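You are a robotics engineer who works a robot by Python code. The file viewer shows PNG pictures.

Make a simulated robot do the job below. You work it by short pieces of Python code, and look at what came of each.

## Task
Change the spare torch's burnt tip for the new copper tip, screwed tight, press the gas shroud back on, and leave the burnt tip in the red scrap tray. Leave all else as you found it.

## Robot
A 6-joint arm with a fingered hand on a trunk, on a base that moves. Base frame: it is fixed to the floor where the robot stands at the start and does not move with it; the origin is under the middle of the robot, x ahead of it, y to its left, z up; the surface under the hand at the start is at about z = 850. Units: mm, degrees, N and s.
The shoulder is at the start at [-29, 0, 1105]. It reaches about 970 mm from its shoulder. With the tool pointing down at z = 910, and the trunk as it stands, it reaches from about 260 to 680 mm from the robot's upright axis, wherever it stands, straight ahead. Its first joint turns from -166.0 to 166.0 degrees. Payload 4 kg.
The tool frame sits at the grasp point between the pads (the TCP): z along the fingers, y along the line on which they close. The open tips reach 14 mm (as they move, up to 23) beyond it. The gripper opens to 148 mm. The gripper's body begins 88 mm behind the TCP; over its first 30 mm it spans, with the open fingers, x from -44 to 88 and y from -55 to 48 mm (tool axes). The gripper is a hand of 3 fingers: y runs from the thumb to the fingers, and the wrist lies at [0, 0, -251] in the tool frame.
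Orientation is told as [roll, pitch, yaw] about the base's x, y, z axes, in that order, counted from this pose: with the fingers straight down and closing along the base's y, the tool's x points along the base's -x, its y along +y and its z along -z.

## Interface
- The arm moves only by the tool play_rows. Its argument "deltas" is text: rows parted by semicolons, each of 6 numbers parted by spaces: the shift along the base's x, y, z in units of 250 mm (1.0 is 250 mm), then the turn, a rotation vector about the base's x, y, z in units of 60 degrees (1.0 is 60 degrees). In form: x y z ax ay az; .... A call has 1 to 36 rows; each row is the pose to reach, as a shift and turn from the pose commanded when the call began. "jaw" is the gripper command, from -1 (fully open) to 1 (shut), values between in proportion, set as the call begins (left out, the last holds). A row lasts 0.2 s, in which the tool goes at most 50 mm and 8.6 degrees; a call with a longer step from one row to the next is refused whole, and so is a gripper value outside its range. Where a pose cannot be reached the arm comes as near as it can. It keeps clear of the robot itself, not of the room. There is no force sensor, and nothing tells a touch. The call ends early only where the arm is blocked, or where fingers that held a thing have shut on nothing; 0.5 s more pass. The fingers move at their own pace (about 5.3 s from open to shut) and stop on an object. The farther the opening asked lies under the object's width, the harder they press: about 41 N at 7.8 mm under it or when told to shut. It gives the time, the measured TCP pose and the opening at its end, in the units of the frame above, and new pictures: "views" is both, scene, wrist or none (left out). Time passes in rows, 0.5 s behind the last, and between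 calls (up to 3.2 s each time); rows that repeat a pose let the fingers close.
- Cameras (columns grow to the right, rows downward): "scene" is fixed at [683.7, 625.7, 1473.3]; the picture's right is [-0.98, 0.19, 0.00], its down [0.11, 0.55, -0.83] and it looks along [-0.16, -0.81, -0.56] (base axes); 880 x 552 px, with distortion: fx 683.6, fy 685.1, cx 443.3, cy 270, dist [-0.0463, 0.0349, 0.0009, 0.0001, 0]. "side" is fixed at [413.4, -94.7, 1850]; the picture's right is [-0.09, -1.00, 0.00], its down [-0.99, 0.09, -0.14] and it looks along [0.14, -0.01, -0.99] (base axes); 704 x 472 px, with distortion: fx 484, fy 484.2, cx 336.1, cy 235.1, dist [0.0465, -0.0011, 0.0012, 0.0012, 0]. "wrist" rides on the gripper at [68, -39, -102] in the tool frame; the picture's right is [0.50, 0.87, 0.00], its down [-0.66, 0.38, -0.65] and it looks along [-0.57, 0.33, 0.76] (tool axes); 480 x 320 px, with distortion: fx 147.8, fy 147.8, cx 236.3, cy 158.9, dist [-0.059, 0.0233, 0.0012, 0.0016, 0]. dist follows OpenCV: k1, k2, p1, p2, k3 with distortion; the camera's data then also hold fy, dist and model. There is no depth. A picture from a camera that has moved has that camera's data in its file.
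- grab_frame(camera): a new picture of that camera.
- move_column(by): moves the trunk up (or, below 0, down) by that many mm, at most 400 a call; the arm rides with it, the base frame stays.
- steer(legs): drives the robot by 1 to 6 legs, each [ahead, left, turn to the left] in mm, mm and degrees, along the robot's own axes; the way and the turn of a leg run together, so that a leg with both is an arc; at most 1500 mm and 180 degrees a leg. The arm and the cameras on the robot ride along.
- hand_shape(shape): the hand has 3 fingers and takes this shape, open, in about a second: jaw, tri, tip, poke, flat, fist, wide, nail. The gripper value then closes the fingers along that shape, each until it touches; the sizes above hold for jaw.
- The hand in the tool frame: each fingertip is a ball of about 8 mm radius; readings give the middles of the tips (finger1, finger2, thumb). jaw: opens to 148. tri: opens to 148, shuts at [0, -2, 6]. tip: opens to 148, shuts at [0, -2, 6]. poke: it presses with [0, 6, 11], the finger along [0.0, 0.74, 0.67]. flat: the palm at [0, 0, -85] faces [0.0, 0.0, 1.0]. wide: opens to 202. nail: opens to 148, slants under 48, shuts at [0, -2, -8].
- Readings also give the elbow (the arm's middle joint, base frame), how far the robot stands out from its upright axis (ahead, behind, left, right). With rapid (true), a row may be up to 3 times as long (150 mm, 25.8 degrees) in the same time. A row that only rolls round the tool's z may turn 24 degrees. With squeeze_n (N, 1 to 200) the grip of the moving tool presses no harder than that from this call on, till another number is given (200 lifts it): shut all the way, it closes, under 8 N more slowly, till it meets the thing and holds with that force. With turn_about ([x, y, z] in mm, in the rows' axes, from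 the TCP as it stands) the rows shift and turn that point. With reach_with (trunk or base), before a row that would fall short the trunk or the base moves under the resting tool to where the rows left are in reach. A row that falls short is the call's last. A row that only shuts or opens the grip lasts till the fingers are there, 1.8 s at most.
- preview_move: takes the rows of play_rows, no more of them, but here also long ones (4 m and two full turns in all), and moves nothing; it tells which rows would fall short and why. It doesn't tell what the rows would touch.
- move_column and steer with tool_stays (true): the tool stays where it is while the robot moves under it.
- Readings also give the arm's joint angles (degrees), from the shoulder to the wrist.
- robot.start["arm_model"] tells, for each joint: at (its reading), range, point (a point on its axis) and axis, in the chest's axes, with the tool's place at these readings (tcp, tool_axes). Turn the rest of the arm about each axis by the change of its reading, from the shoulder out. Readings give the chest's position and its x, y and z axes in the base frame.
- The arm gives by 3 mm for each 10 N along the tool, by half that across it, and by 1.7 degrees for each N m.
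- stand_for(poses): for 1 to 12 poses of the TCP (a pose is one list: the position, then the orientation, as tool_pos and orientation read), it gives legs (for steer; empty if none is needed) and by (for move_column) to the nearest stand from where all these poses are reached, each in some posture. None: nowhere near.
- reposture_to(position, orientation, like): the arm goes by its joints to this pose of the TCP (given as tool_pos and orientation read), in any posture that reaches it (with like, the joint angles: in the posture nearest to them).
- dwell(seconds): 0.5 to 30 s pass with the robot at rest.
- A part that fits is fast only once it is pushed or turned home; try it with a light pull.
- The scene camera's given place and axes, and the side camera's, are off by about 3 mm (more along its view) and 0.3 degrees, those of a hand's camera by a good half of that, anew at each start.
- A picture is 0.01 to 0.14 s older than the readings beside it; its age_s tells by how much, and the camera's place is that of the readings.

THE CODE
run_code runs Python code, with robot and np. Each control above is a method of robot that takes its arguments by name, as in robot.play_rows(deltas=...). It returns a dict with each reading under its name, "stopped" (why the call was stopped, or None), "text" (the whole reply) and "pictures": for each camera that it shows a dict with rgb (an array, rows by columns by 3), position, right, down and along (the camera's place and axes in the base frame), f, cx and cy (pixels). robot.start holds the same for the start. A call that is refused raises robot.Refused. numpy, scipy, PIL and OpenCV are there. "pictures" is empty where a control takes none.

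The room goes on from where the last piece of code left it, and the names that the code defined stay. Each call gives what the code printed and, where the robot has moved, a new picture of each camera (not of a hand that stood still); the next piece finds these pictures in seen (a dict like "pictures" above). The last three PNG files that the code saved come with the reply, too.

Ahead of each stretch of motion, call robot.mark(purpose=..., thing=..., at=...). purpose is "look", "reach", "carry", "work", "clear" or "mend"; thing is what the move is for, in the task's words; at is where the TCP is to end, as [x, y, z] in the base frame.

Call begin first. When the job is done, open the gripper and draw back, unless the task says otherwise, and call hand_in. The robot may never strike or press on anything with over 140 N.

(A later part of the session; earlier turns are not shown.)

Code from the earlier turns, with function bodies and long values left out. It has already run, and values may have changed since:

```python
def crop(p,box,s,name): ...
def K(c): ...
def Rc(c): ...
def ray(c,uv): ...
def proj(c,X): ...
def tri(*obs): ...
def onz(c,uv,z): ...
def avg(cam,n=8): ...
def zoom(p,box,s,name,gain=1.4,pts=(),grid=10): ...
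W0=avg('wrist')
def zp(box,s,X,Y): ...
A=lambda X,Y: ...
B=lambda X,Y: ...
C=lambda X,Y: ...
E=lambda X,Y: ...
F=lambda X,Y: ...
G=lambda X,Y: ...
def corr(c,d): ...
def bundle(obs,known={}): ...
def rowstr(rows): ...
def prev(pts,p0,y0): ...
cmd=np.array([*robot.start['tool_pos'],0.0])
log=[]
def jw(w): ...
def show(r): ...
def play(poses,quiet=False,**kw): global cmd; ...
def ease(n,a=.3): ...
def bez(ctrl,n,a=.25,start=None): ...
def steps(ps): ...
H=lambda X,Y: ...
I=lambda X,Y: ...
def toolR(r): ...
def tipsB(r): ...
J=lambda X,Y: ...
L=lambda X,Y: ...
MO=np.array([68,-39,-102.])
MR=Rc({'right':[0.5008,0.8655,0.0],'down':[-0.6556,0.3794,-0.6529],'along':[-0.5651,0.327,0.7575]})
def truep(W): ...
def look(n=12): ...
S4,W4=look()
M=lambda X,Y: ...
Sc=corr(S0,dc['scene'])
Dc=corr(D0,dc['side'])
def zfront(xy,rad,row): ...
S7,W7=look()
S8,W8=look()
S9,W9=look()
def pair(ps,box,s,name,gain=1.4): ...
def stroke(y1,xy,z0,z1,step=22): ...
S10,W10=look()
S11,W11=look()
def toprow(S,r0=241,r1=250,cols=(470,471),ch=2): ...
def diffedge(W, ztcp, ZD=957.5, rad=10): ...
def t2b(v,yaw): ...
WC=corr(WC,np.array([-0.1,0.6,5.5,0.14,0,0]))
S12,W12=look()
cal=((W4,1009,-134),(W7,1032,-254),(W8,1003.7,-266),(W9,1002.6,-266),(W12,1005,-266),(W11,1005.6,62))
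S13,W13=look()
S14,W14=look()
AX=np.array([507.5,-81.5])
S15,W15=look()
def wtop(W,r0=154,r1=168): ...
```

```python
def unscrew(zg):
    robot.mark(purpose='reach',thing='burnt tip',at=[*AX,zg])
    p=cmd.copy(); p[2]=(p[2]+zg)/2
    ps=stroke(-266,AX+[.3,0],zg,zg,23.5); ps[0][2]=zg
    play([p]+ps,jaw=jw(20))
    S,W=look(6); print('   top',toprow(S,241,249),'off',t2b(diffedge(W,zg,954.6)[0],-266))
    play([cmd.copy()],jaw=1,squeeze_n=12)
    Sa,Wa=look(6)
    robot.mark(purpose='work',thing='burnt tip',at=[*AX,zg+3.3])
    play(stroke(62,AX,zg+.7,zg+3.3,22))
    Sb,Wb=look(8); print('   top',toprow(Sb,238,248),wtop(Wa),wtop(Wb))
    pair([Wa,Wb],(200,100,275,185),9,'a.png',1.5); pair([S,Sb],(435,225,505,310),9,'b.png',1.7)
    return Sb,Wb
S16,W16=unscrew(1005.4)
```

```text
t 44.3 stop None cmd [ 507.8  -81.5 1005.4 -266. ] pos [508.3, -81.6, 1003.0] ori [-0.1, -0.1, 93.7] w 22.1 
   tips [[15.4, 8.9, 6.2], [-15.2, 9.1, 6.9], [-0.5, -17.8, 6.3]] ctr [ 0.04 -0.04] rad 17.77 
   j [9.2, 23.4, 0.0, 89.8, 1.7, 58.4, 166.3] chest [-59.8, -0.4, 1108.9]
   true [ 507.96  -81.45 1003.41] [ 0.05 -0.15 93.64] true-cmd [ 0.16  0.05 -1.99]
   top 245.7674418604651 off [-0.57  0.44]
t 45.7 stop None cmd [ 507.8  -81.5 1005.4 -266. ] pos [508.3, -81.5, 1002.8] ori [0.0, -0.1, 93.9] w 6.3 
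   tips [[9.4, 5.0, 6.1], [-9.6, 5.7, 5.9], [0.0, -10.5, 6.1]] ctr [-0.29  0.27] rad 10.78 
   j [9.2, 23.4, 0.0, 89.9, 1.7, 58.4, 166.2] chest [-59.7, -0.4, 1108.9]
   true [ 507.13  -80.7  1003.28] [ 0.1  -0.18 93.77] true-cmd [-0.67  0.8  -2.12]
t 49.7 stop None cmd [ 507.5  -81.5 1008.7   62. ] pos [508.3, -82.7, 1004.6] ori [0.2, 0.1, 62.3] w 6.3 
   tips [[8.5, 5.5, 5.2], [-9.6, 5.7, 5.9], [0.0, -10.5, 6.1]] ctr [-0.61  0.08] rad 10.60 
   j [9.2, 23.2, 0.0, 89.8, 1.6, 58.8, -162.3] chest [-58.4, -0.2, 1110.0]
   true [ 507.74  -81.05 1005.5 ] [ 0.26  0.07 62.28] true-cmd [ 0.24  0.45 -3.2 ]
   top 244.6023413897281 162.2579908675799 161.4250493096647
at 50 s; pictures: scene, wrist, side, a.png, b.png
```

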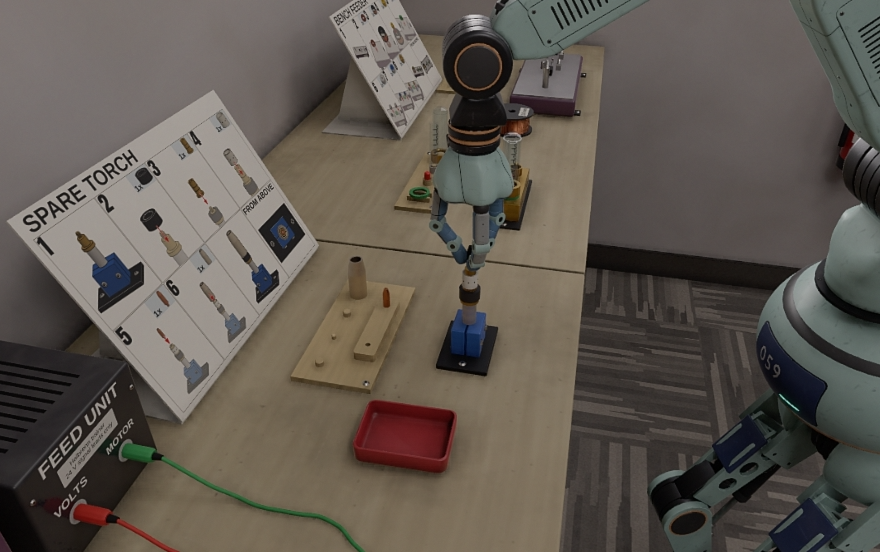

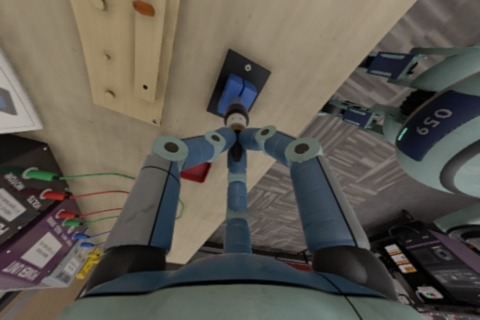

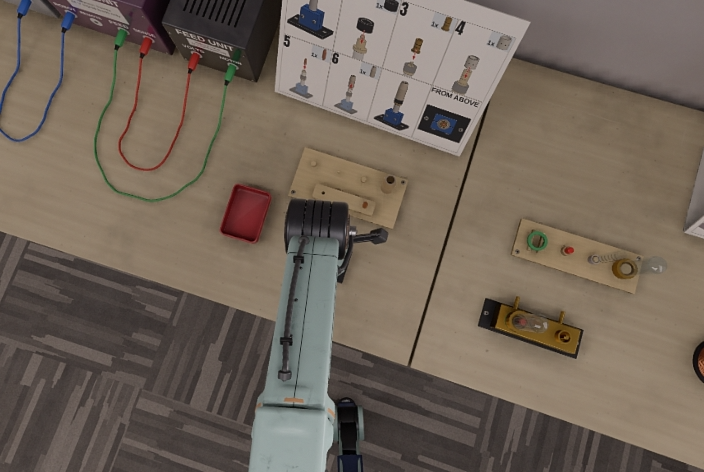

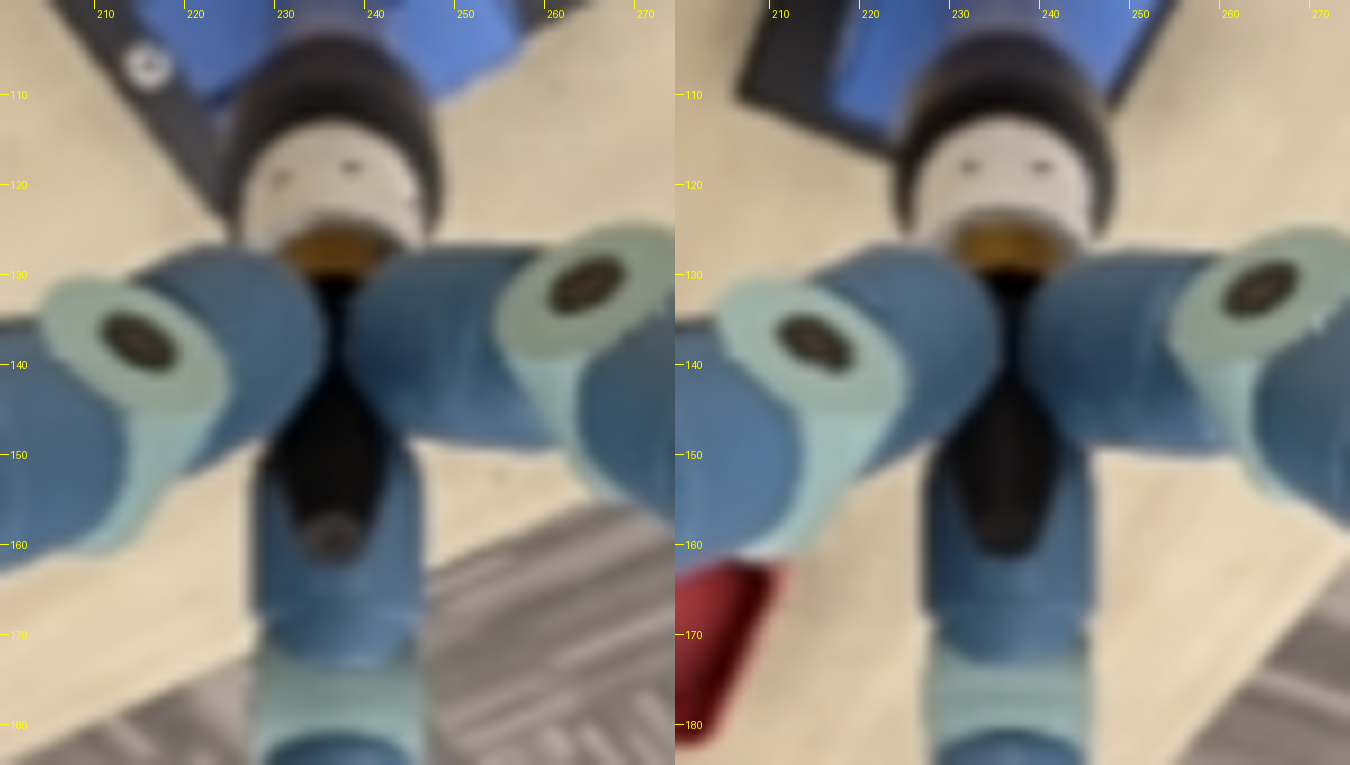

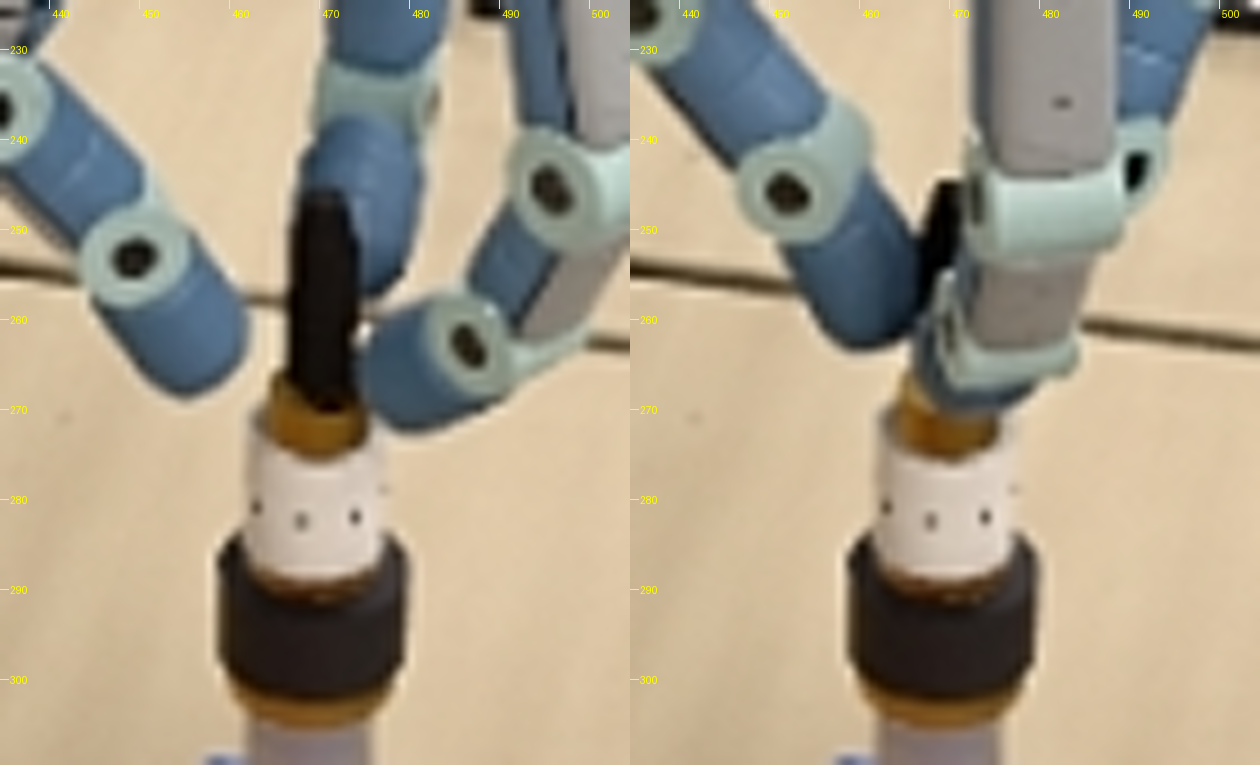

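```python
print(log[-1][1]['text'])
cmd[2]=1005.8
S17,W17=unscrew(1005.8)
```

```text
time: 49.7
tool_pos: [508.3, -82.7, 1004.6]
orientation: [0.2, 0.1, 62.3]
gripper_width: 6.3
shape: jaw
fingertips: [[8.5, 5.5, 5.2], [-9.6, 5.7, 5.9], [0.0, -10.5, 6.1]]
joint angles: [9.2, 23.2, 0.0, 89.8, 1.6, 58.8, -162.3]
elbow: [199.3, -27.7, 1403.5]
joints allow a turn about the tool's z of: [330.0, -10.0]
trunk travel left (down, up): [-257.0, 60.0]
robot x, y, heading: [2.4, 0.9, -0.1]
stands out: [562.0, 289.0, 355.0, 260.0]
chest position: [-58.4, -0.2, 1110.0]
chest axes: [[0.9887, 0.0001, -0.1497], [-0.0001, 1.0, -0.0002], [0.1497, 0.0002, 0.9887]]
t 54.4 stop None cmd [ 507.8  -81.5 1005.8 -266. ] pos [506.6, -81.0, 1008.8] ori [0.1, 0.2, 93.9] w 20.6 
   tips [[16.1, 9.5, 4.8], [-15.4, 8.8, 6.1], [0.0, -17.7, 5.9]] ctr [0.55 0.34] rad 18.05 
   j [9.0, 23.0, 0.0, 89.7, 1.3, 59.0, 166.5] chest [-59.9, -0.1, 1109.7]
   true [ 506.48  -79.98 1008.73] [ 0.18  0.08 93.8 ] true-cmd [-1.32  1.52  2.93]
   top 244.88834951456312 off [ 1.59 -1.61]
t 55.8 stop None cmd [ 507.8  -81.5 1005.8 -266. ] pos [508.0, -81.1, 1008.1] ori [0.0, 0.2, 94.0] w 5.7 
   tips [[8.0, 5.0, 4.8], [-8.4, 5.8, 5.8], [-0.1, -10.2, 6.5]] ctr [-0.48 -0.24] rad 9.97 
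   j [9.0, 23.0, 0.0, 89.7, 1.3, 58.9, 166.4] chest [-59.6, -0.2, 1109.7]
   true [ 506.84  -79.9  1007.58] [ 0.15  0.02 93.95] true-cmd [-0.96  1.6   1.78]
t 59.8 stop None cmd [ 507.5  -81.5 1009.1   62. ] pos [507.3, -81.8, 1010.0] ori [0.1, -0.2, 61.9] w 5.1 
   tips [[8.7, 4.9, 5.2], [-10.0, 5.3, 6.3], [-0.1, -10.2, 6.5]] ctr [-0.75  0.29] rad 10.51 
   j [9.2, 22.8, 0.0, 89.6, 1.7, 59.1, -161.9] chest [-59.4, -0.2, 1109.6]
   true [ 507.08  -81.14 1010.  ] [ 0.28 -0.17 61.87] true-cmd [-0.42  0.36  0.9 ]
   top 243.73151408450704 158.9702380952381 158.6433778857837
at 60 s; pictures: scene, wrist, side, a.png, b.png
```

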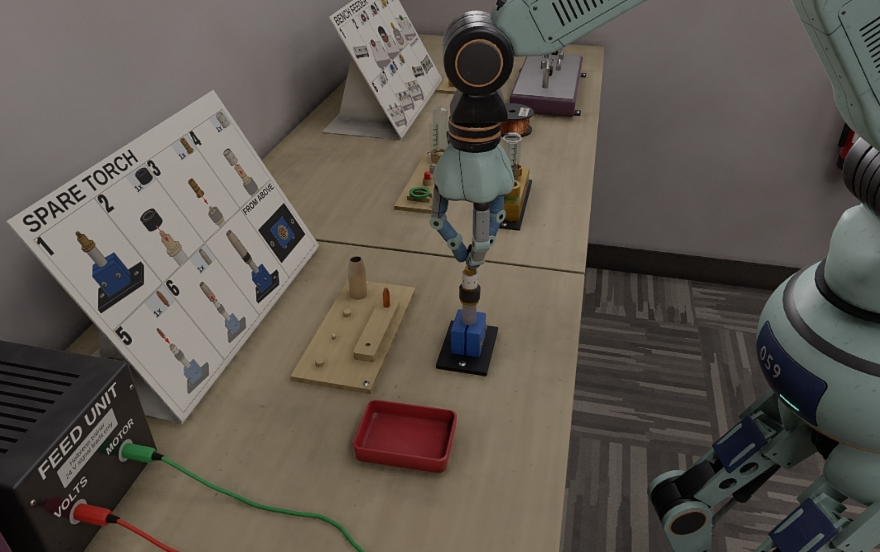

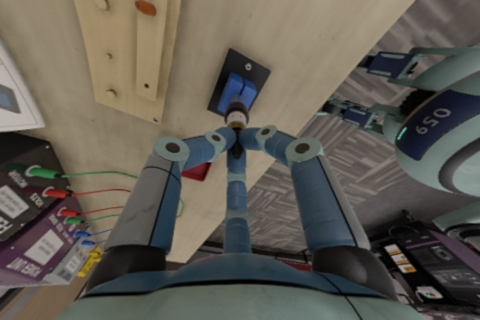

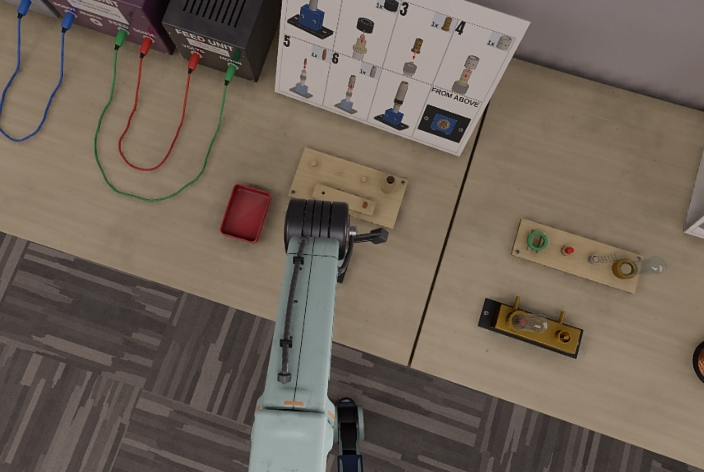

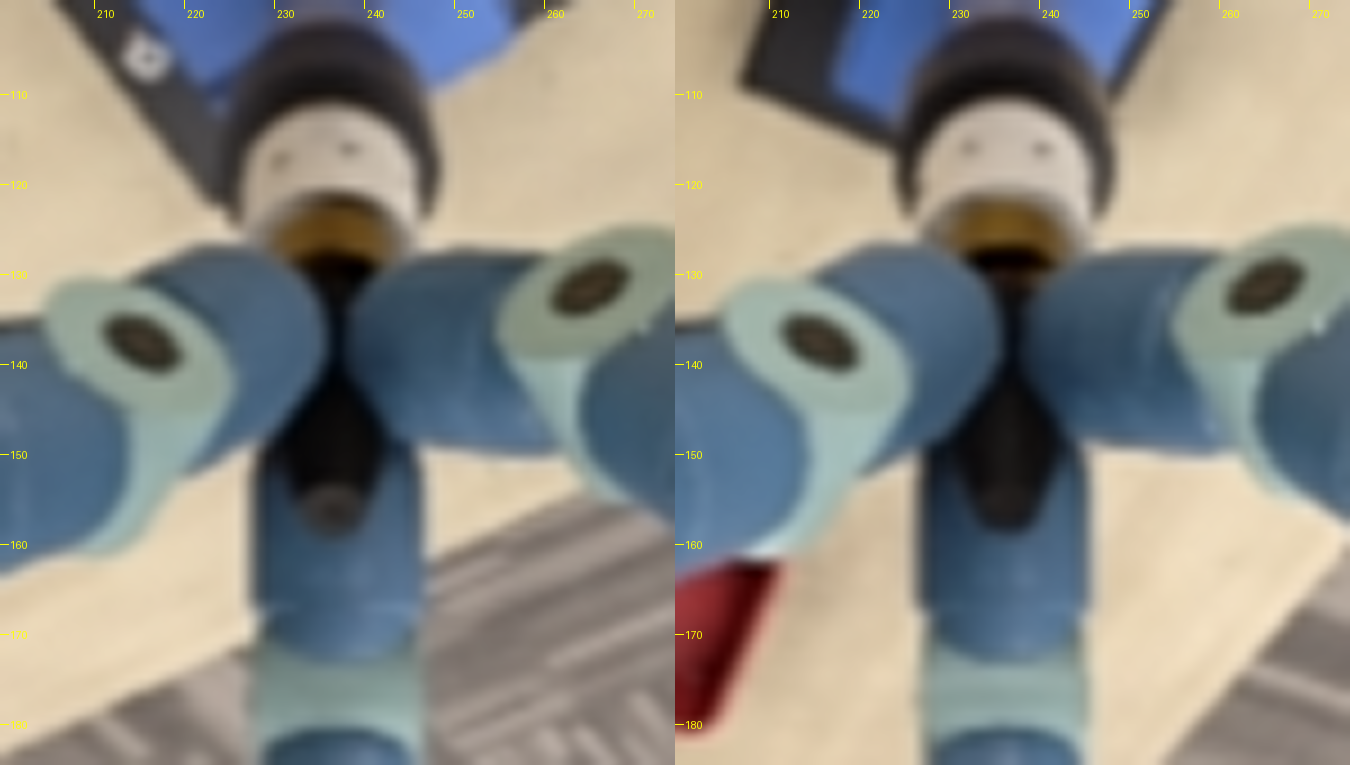

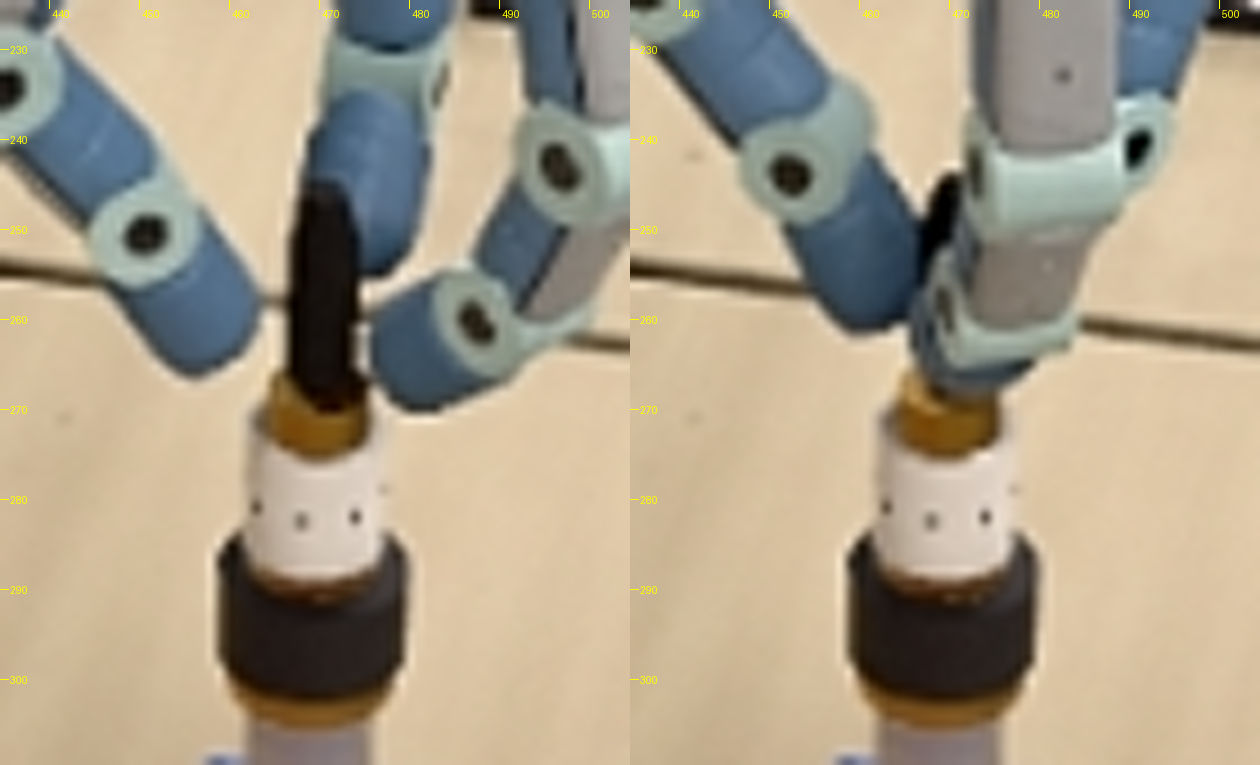

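```python
cmd[2]=1012.0
robot.mark(purpose='work',thing='burnt tip',at=[*AX,1014.5])
play([[*AX,1014.5,62]])
S18,W18=look(8); print(toprow(S18,237,247),wtop(W18,150,166))
pair([W17,W18],(200,100,275,185),9,'a.png',1.5); pair([S17,S18],(435,225,505,310),9,'b.png',1.7)
```

```text
t 60.2 stop None cmd [ 507.5  -81.5 1014.5   62. ] pos [507.6, -81.7, 1010.5] ori [0.1, -0.2, 61.7] w 4.5 
   tips [[8.7, 4.9, 5.2], [-8.9, 5.0, 6.0], [-0.1, -10.2, 6.5]] ctr [-0.13 -0.07] rad 10.13 
   j [9.2, 22.8, 0.0, 89.5, 1.7, 59.2, -161.7] chest [-57.0, -0.2, 1109.4]
   true [ 507.35  -81.02 1010.41] [ 0.32 -0.16 61.69] true-cmd [-0.15  0.48 -4.09]
243.78125 158.19116279069766
at 60 s; pictures: scene, wrist, side, a.png, b.png
```

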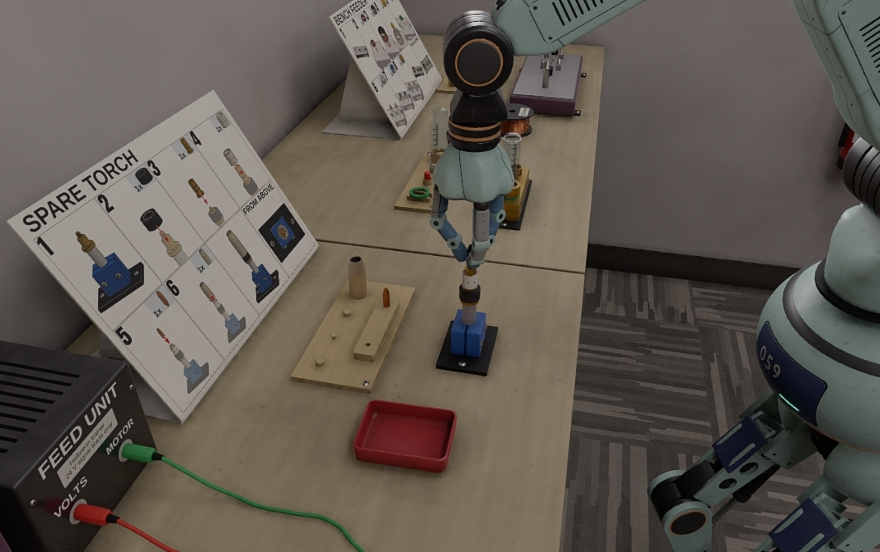

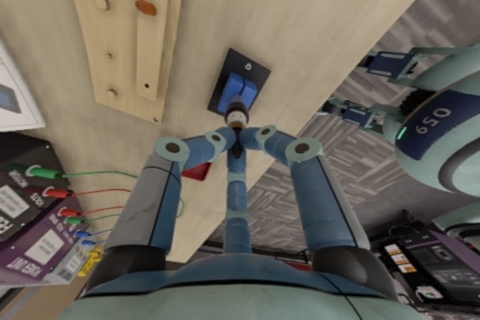

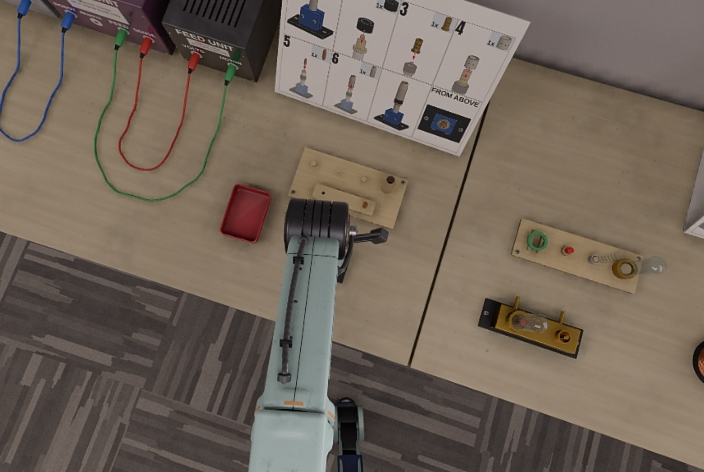

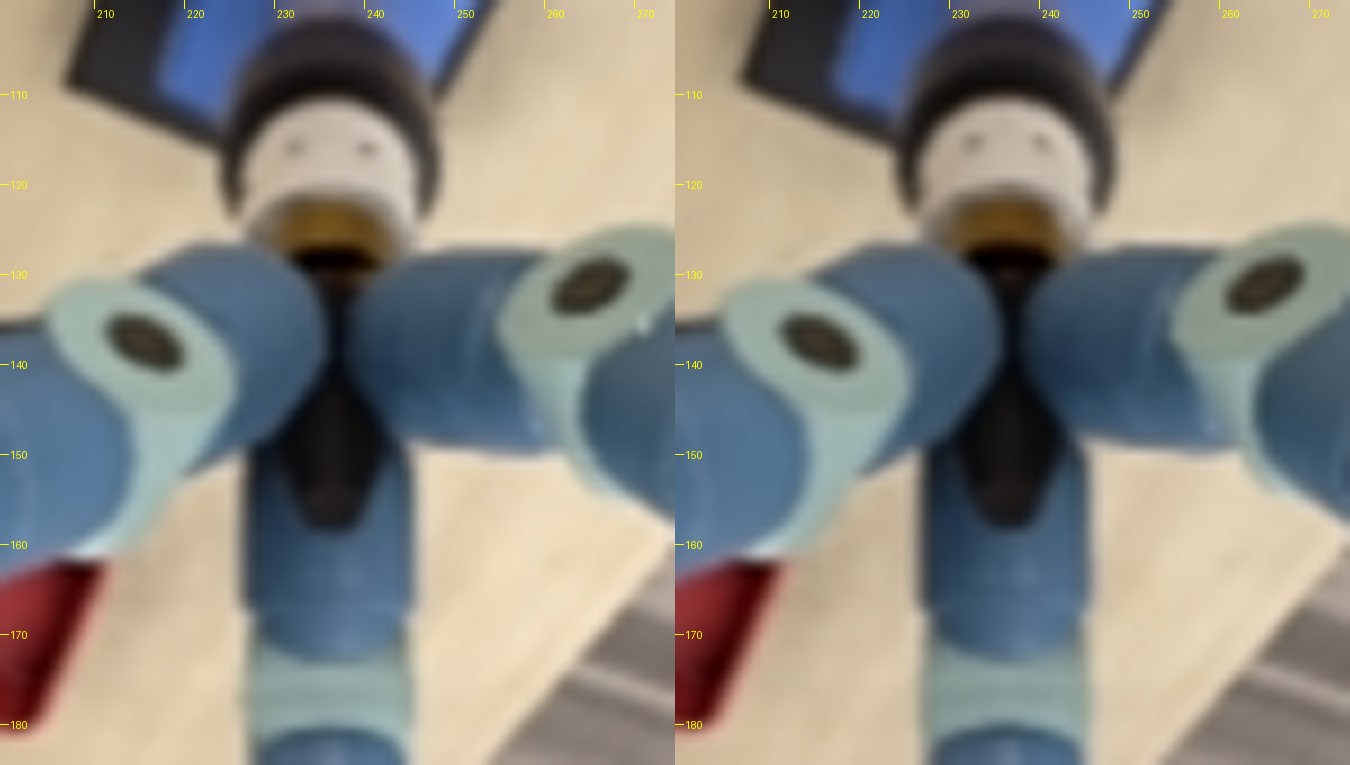

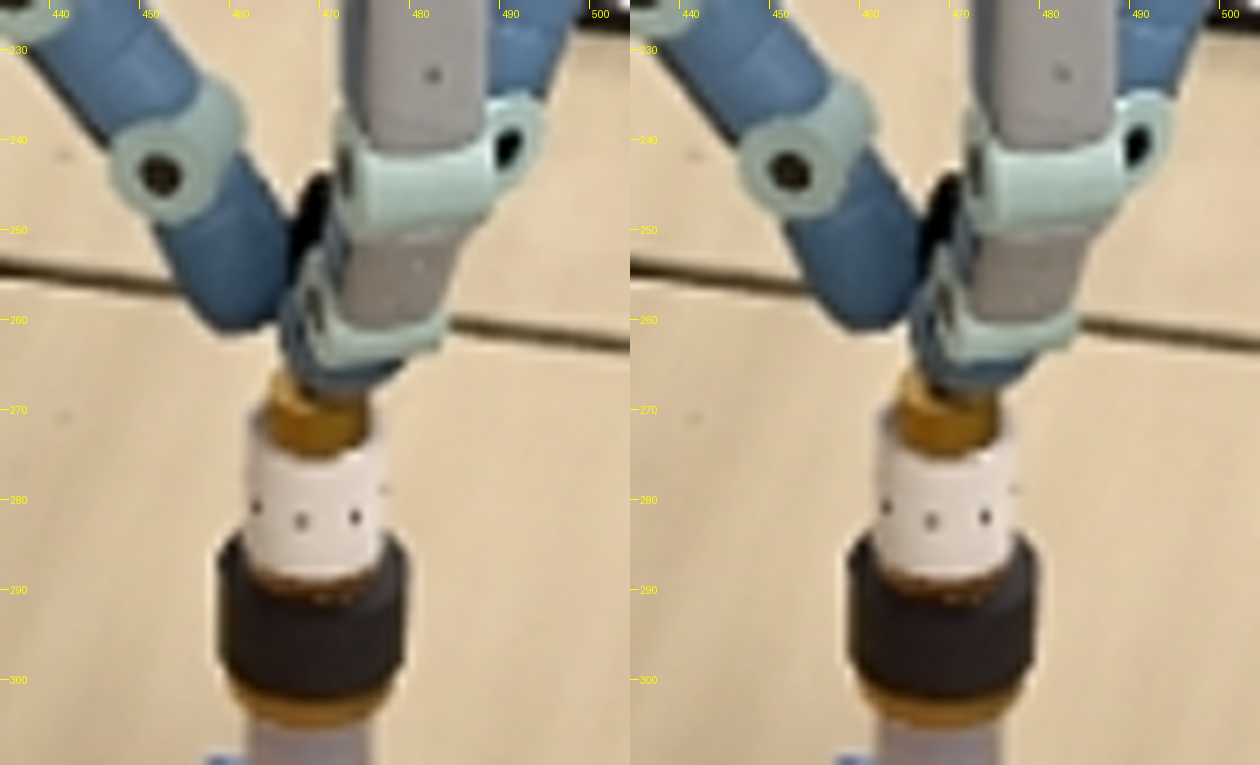

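```python
def unscrew(zg):
    robot.mark(purpose='reach',thing='burnt tip',at=[*AX,zg])
    p=cmd.copy(); p[2]=zg+1
    ps=stroke(-266,AX+[.3,0],zg,zg,23.5); ps[0][2]=zg
    play([p]+ps,jaw=jw(20))
    S,W=look(6); print('   top',toprow(S,240,248),'off',t2b(diffedge(W,zg,954.6)[0],-266))
    play([cmd.copy()],jaw=1,squeeze_n=12)
    Sa,Wa=look(6)
    robot.mark(purpose='work',thing='burnt tip',at=[*AX,zg+5])
    play(stroke(64,AX,zg+1,zg+5,22))
    Sb,Wb=look(8); print('   top',toprow(Sb,236,246),wtop(Wa,150,166),wtop(Wb,150,166))
    pair([Wa,Wb],(200,100,275,185),9,'a.png',1.5); pair([S,Sb],(435,225,505,310),9,'b.png',1.7)
    return S,Sb,Wb
S19a,S19,W19=unscrew(1008.5)
```

```text
t 64.0 stop None cmd [ 507.8  -81.5 1008.5 -266. ] pos [507.5, -80.3, 1008.8] ori [0.0, -0.1, 94.2] w 19.1 
   tips [[15.7, 8.6, 5.8], [-14.9, 9.1, 5.7], [0.4, -18.1, 5.8]] ctr [ 0.25 -0.28] rad 17.82 
   j [9.1, 22.9, 0.0, 89.9, 1.7, 58.7, 166.1] chest [-59.3, -0.1, 1109.7]
   true [ 506.64  -80.35 1008.21] [-0.1  -0.15 94.06] true-cmd [-1.16  1.15 -0.29]
   top 244.24657534246575 off [ 0.46 -1.34]
t 65.9 stop None cmd [ 507.8  -81.5 1008.5 -266. ] pos [505.8, -80.5, 1007.0] ori [0.1, -0.1, 94.2] w 6.1 
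   tips [[9.0, 4.7, 5.4], [-7.6, 5.6, 6.1], [0.0, -11.7, 4.5]] ctr [ 0.35 -1.22] rad 10.48 
   j [9.1, 22.9, 0.0, 89.9, 1.7, 58.7, 166.1] chest [-59.2, -0.1, 1109.7]
   true [ 507.17  -79.84 1007.88] [-0.02 -0.25 93.99] true-cmd [-0.63  1.66 -0.62]
t 69.9 stop None cmd [ 507.5  -81.5 1013.5   64. ] pos [506.8, -79.6, 1008.8] ori [0.3, -0.1, 64.1] w 4.9 
   tips [[9.0, 4.7, 5.4], [-7.6, 5.6, 6.1], [0.1, -10.6, 6.6]] ctr [ 0.39 -0.53] rad 10.07 
   j [9.0, 22.9, 0.0, 89.4, 1.7, 59.5, -163.9] chest [-58.8, -0.1, 1109.6]
   true [ 507.92  -79.8  1010.31] [ 0.39 -0.12 64.07] true-cmd [ 0.42  1.7  -3.19]
   top 243.48015021459227 158.96831955922866 157.83741648106906
at 70 s; pictures: scene, wrist, side, a.png, b.png
```

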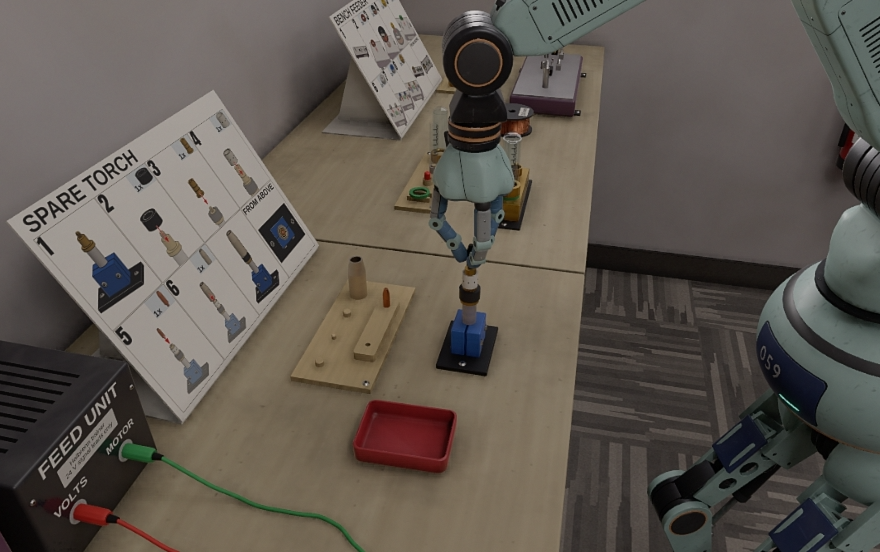

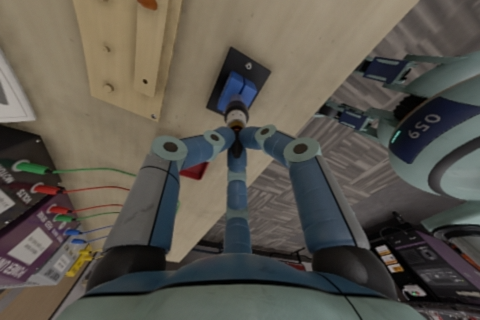

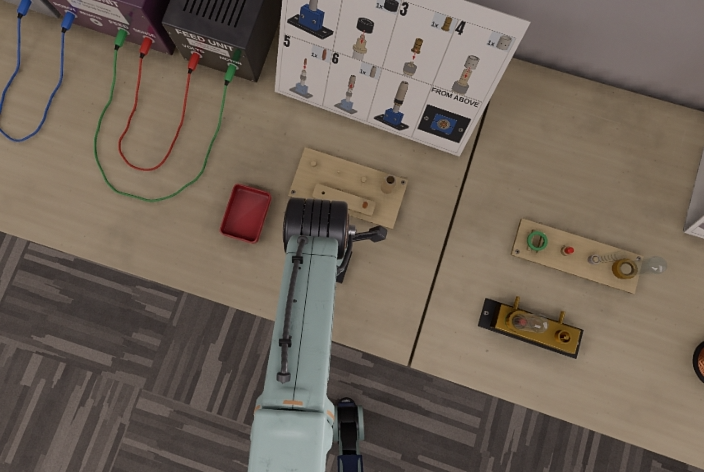

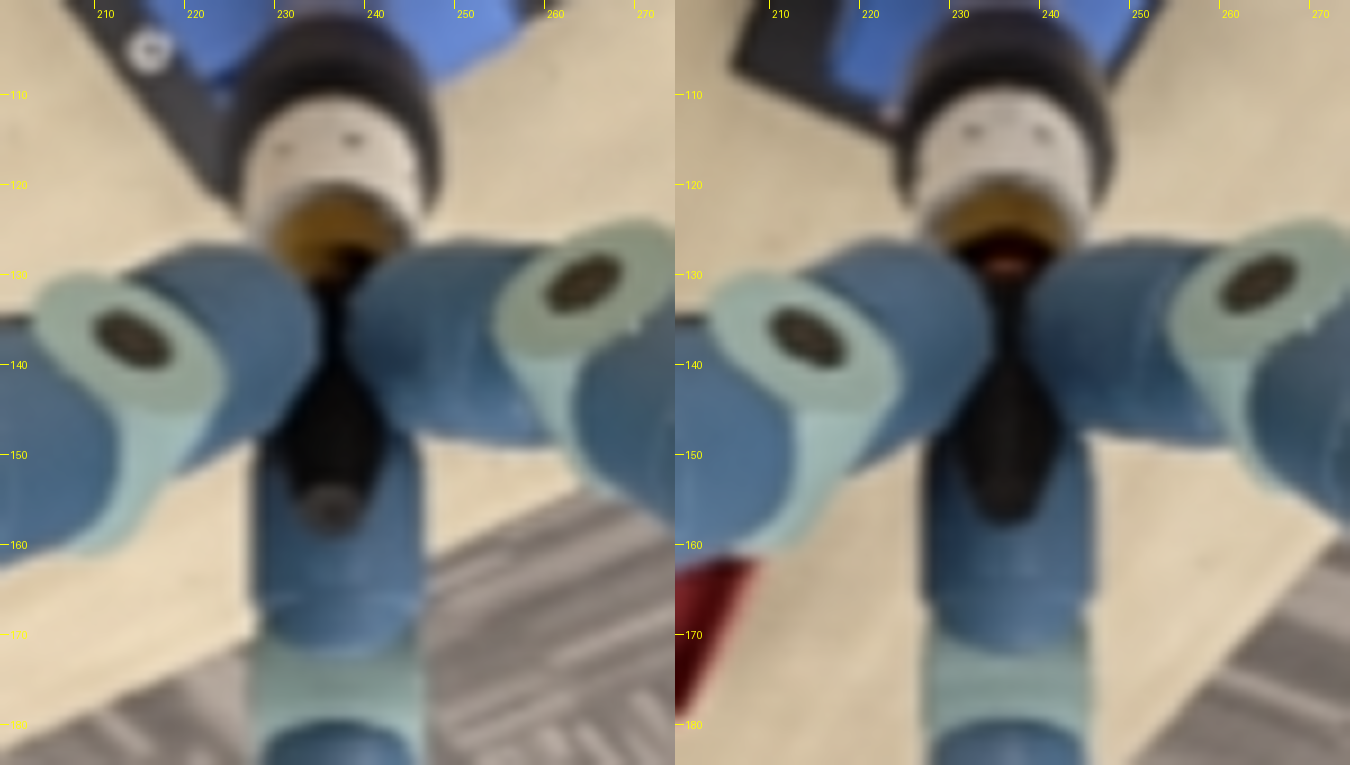

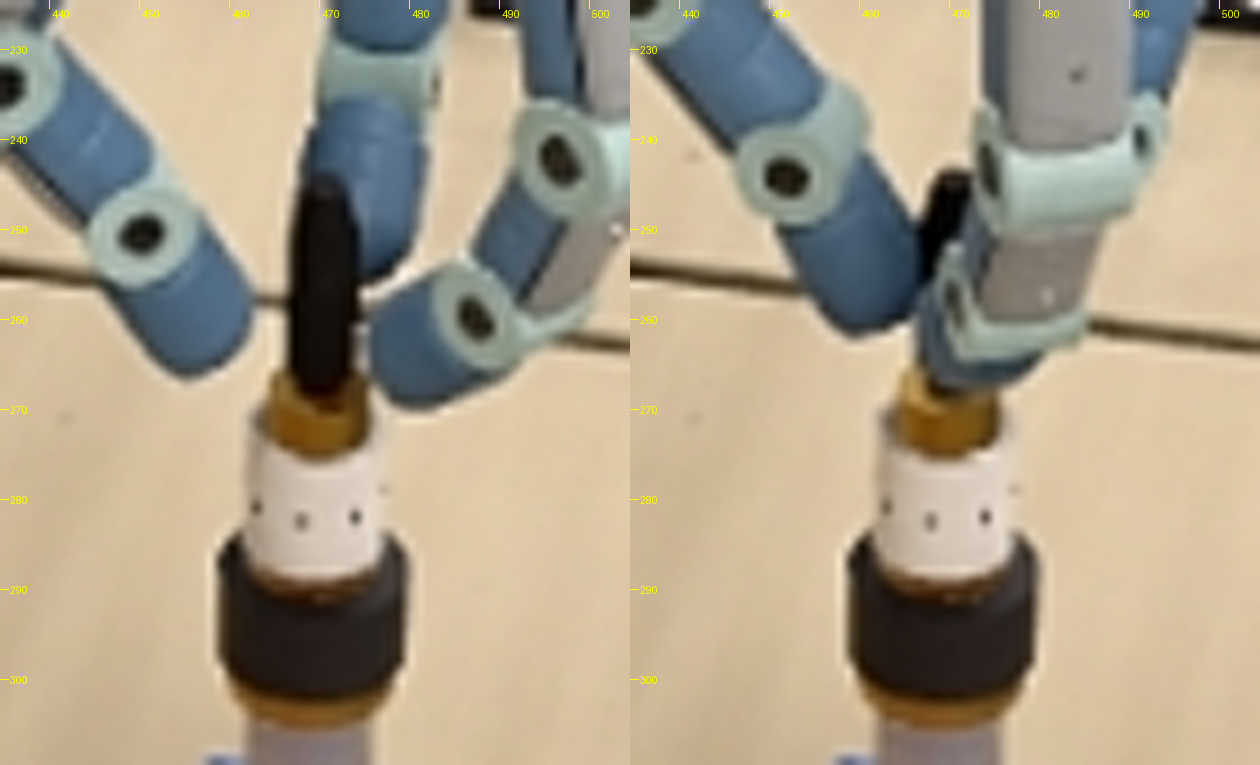

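```python
AX=np.array([507.6,-82.0])
S20a,S20,W20=unscrew(1009.0)
```

```text
t 74.0 stop None cmd [ 507.9  -82.  1009.  -266. ] pos [508.1, -80.6, 1009.4] ori [0.0, -0.1, 93.9] w 21.8 
   tips [[16.7, 8.7, 6.7], [-16.2, 9.3, 5.1], [-0.3, -19.1, 5.9]] ctr [ 0.08 -0.24] rad 18.87 
   j [9.1, 22.9, 0.0, 89.6, 1.7, 58.9, 166.2] chest [-59.3, -0.1, 1109.7]
   true [ 507.31  -80.87 1009.87] [-0.01 -0.07 93.87] true-cmd [-0.59  1.13  0.87]
   top 243.8006329113924 off [-0.37 -0.99]
t 75.2 stop None cmd [ 507.9  -82.  1009.  -266. ] pos [509.3, -81.4, 1009.2] ori [0.0, -0.1, 94.0] w 6.0 
   tips [[9.0, 5.0, 5.2], [-9.2, 4.9, 5.8], [-0.2, -9.9, 5.5]] ctr [-0.07  0.31] rad 10.21 
   j [9.1, 23.0, 0.0, 89.6, 1.7, 58.9, 166.1] chest [-59.1, -0.1, 1109.7]
   true [ 508.63  -80.9  1008.95] [-0.1  -0.1  93.99] true-cmd [ 0.73  1.1  -0.05]
t 79.3 stop None cmd [ 507.6  -82.  1014.    64. ] pos [507.2, -79.6, 1013.8] ori [0.0, 0.0, 63.9] w 6.2 
   tips [[9.0, 5.0, 5.2], [-9.2, 4.9, 5.8], [-0.2, -9.9, 5.5]] ctr [-0.07  0.31] rad 10.21 
   j [8.9, 22.6, 0.0, 89.3, 1.5, 59.6, -163.5] chest [-59.2, -0.1, 1109.7]
   true [ 508.23  -79.95 1013.4 ] [-0.04 -0.03 63.72] true-cmd [ 0.63  2.05 -0.6 ]
   top 240.32841140529533 159.7264705882353 160.12030375699442
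at 79 s; pictures: scene, wrist, side, a.png, b.png
```

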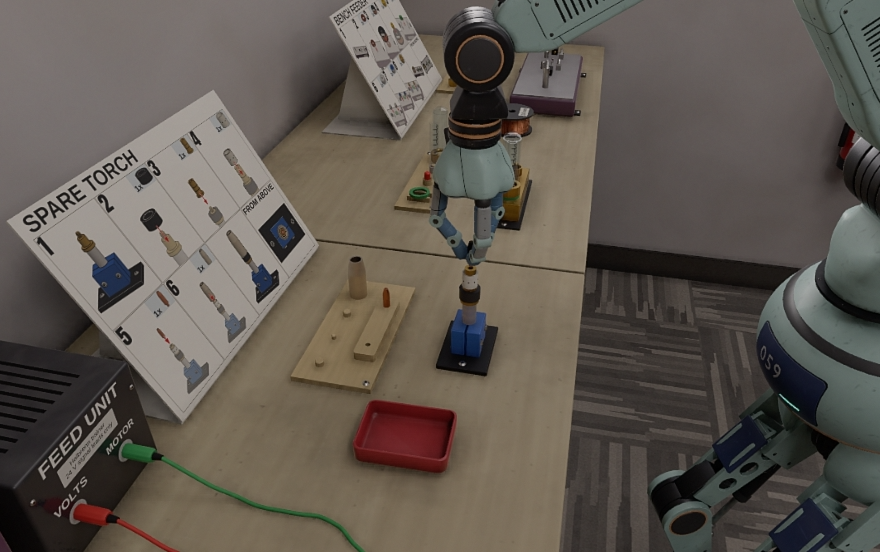

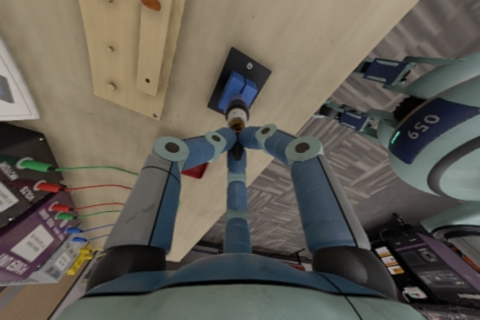

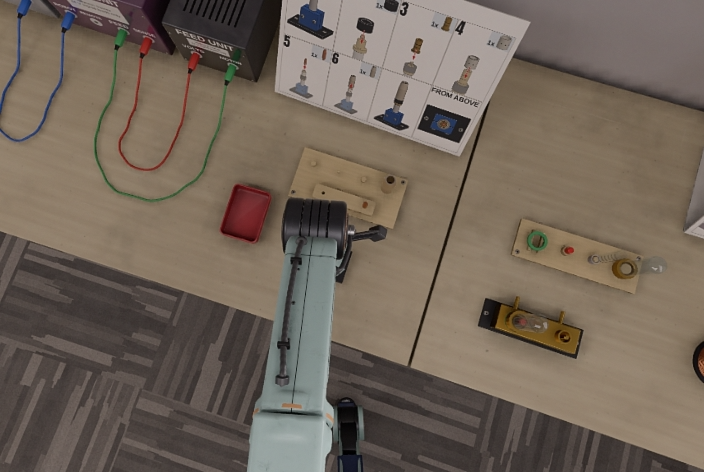

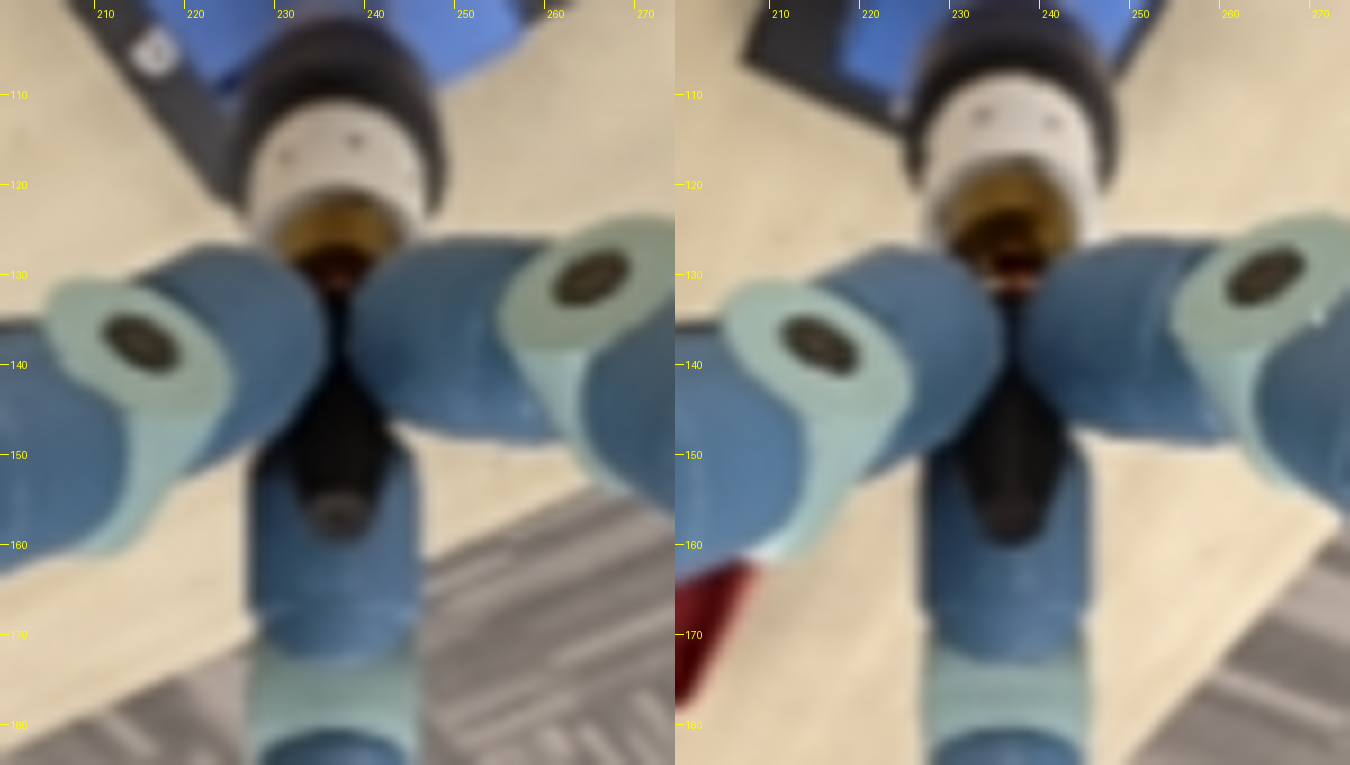

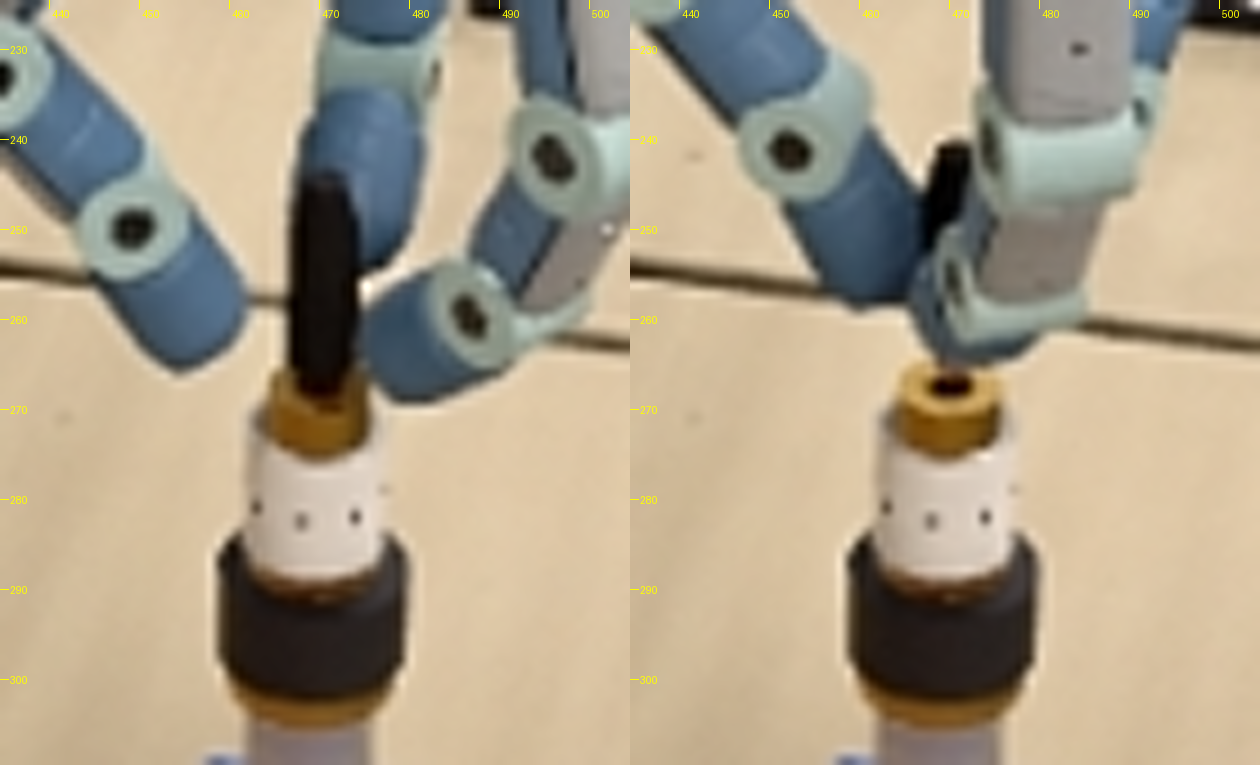

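```python
Bb=lambda X,Y: zp((280,220),4.5,X,Y)
cs=[(Bb(415,815),E(361,347)),(Bb(788,860),E(283,620)),(Bb(745,1073),E(84,566)),(Bb(337,1015),E(168,300))]
pp=np.array([tri((Sc,a),(Dc,b))[0] for a,b in cs]); print(pp,pp.mean(0))
print('table',zfront(tri((Sc,Bb(540,1050)),(Dc,E(124,432)))[0],-1,Bb(540,1114)[1]), tri((Sc,Bb(540,1050)),(Dc,E(124,432))))
print('speck',tri((Sc,C(881,1013)),(Dc,E(437,453))), 'board bottom',zfront(onz(Sc,C(546,1073),854.9),0,C(543,1116)[1]))
zoom(S20,(452,232,492,280),20,'a.png',gain=1.8); zoom(W20,(217,105,257,165),18,'b.png',gain=1.8)
```

```text
[[651.72  17.49 868.98]
 [553.1   53.67 868.43]
 [579.52 125.21 871.47]
 [677.49  87.62 871.87]] [615.46  71.   870.19]
table 845.29754557238 (array([628.64, 107.53, 870.73]), array([0.03, 0.03]))
speck (array([606.02,  -7.13, 869.49]), array([4.01, 4.01])) board bottom 846.4428895727177
at 79 s; pictures: a.png, b.png
```

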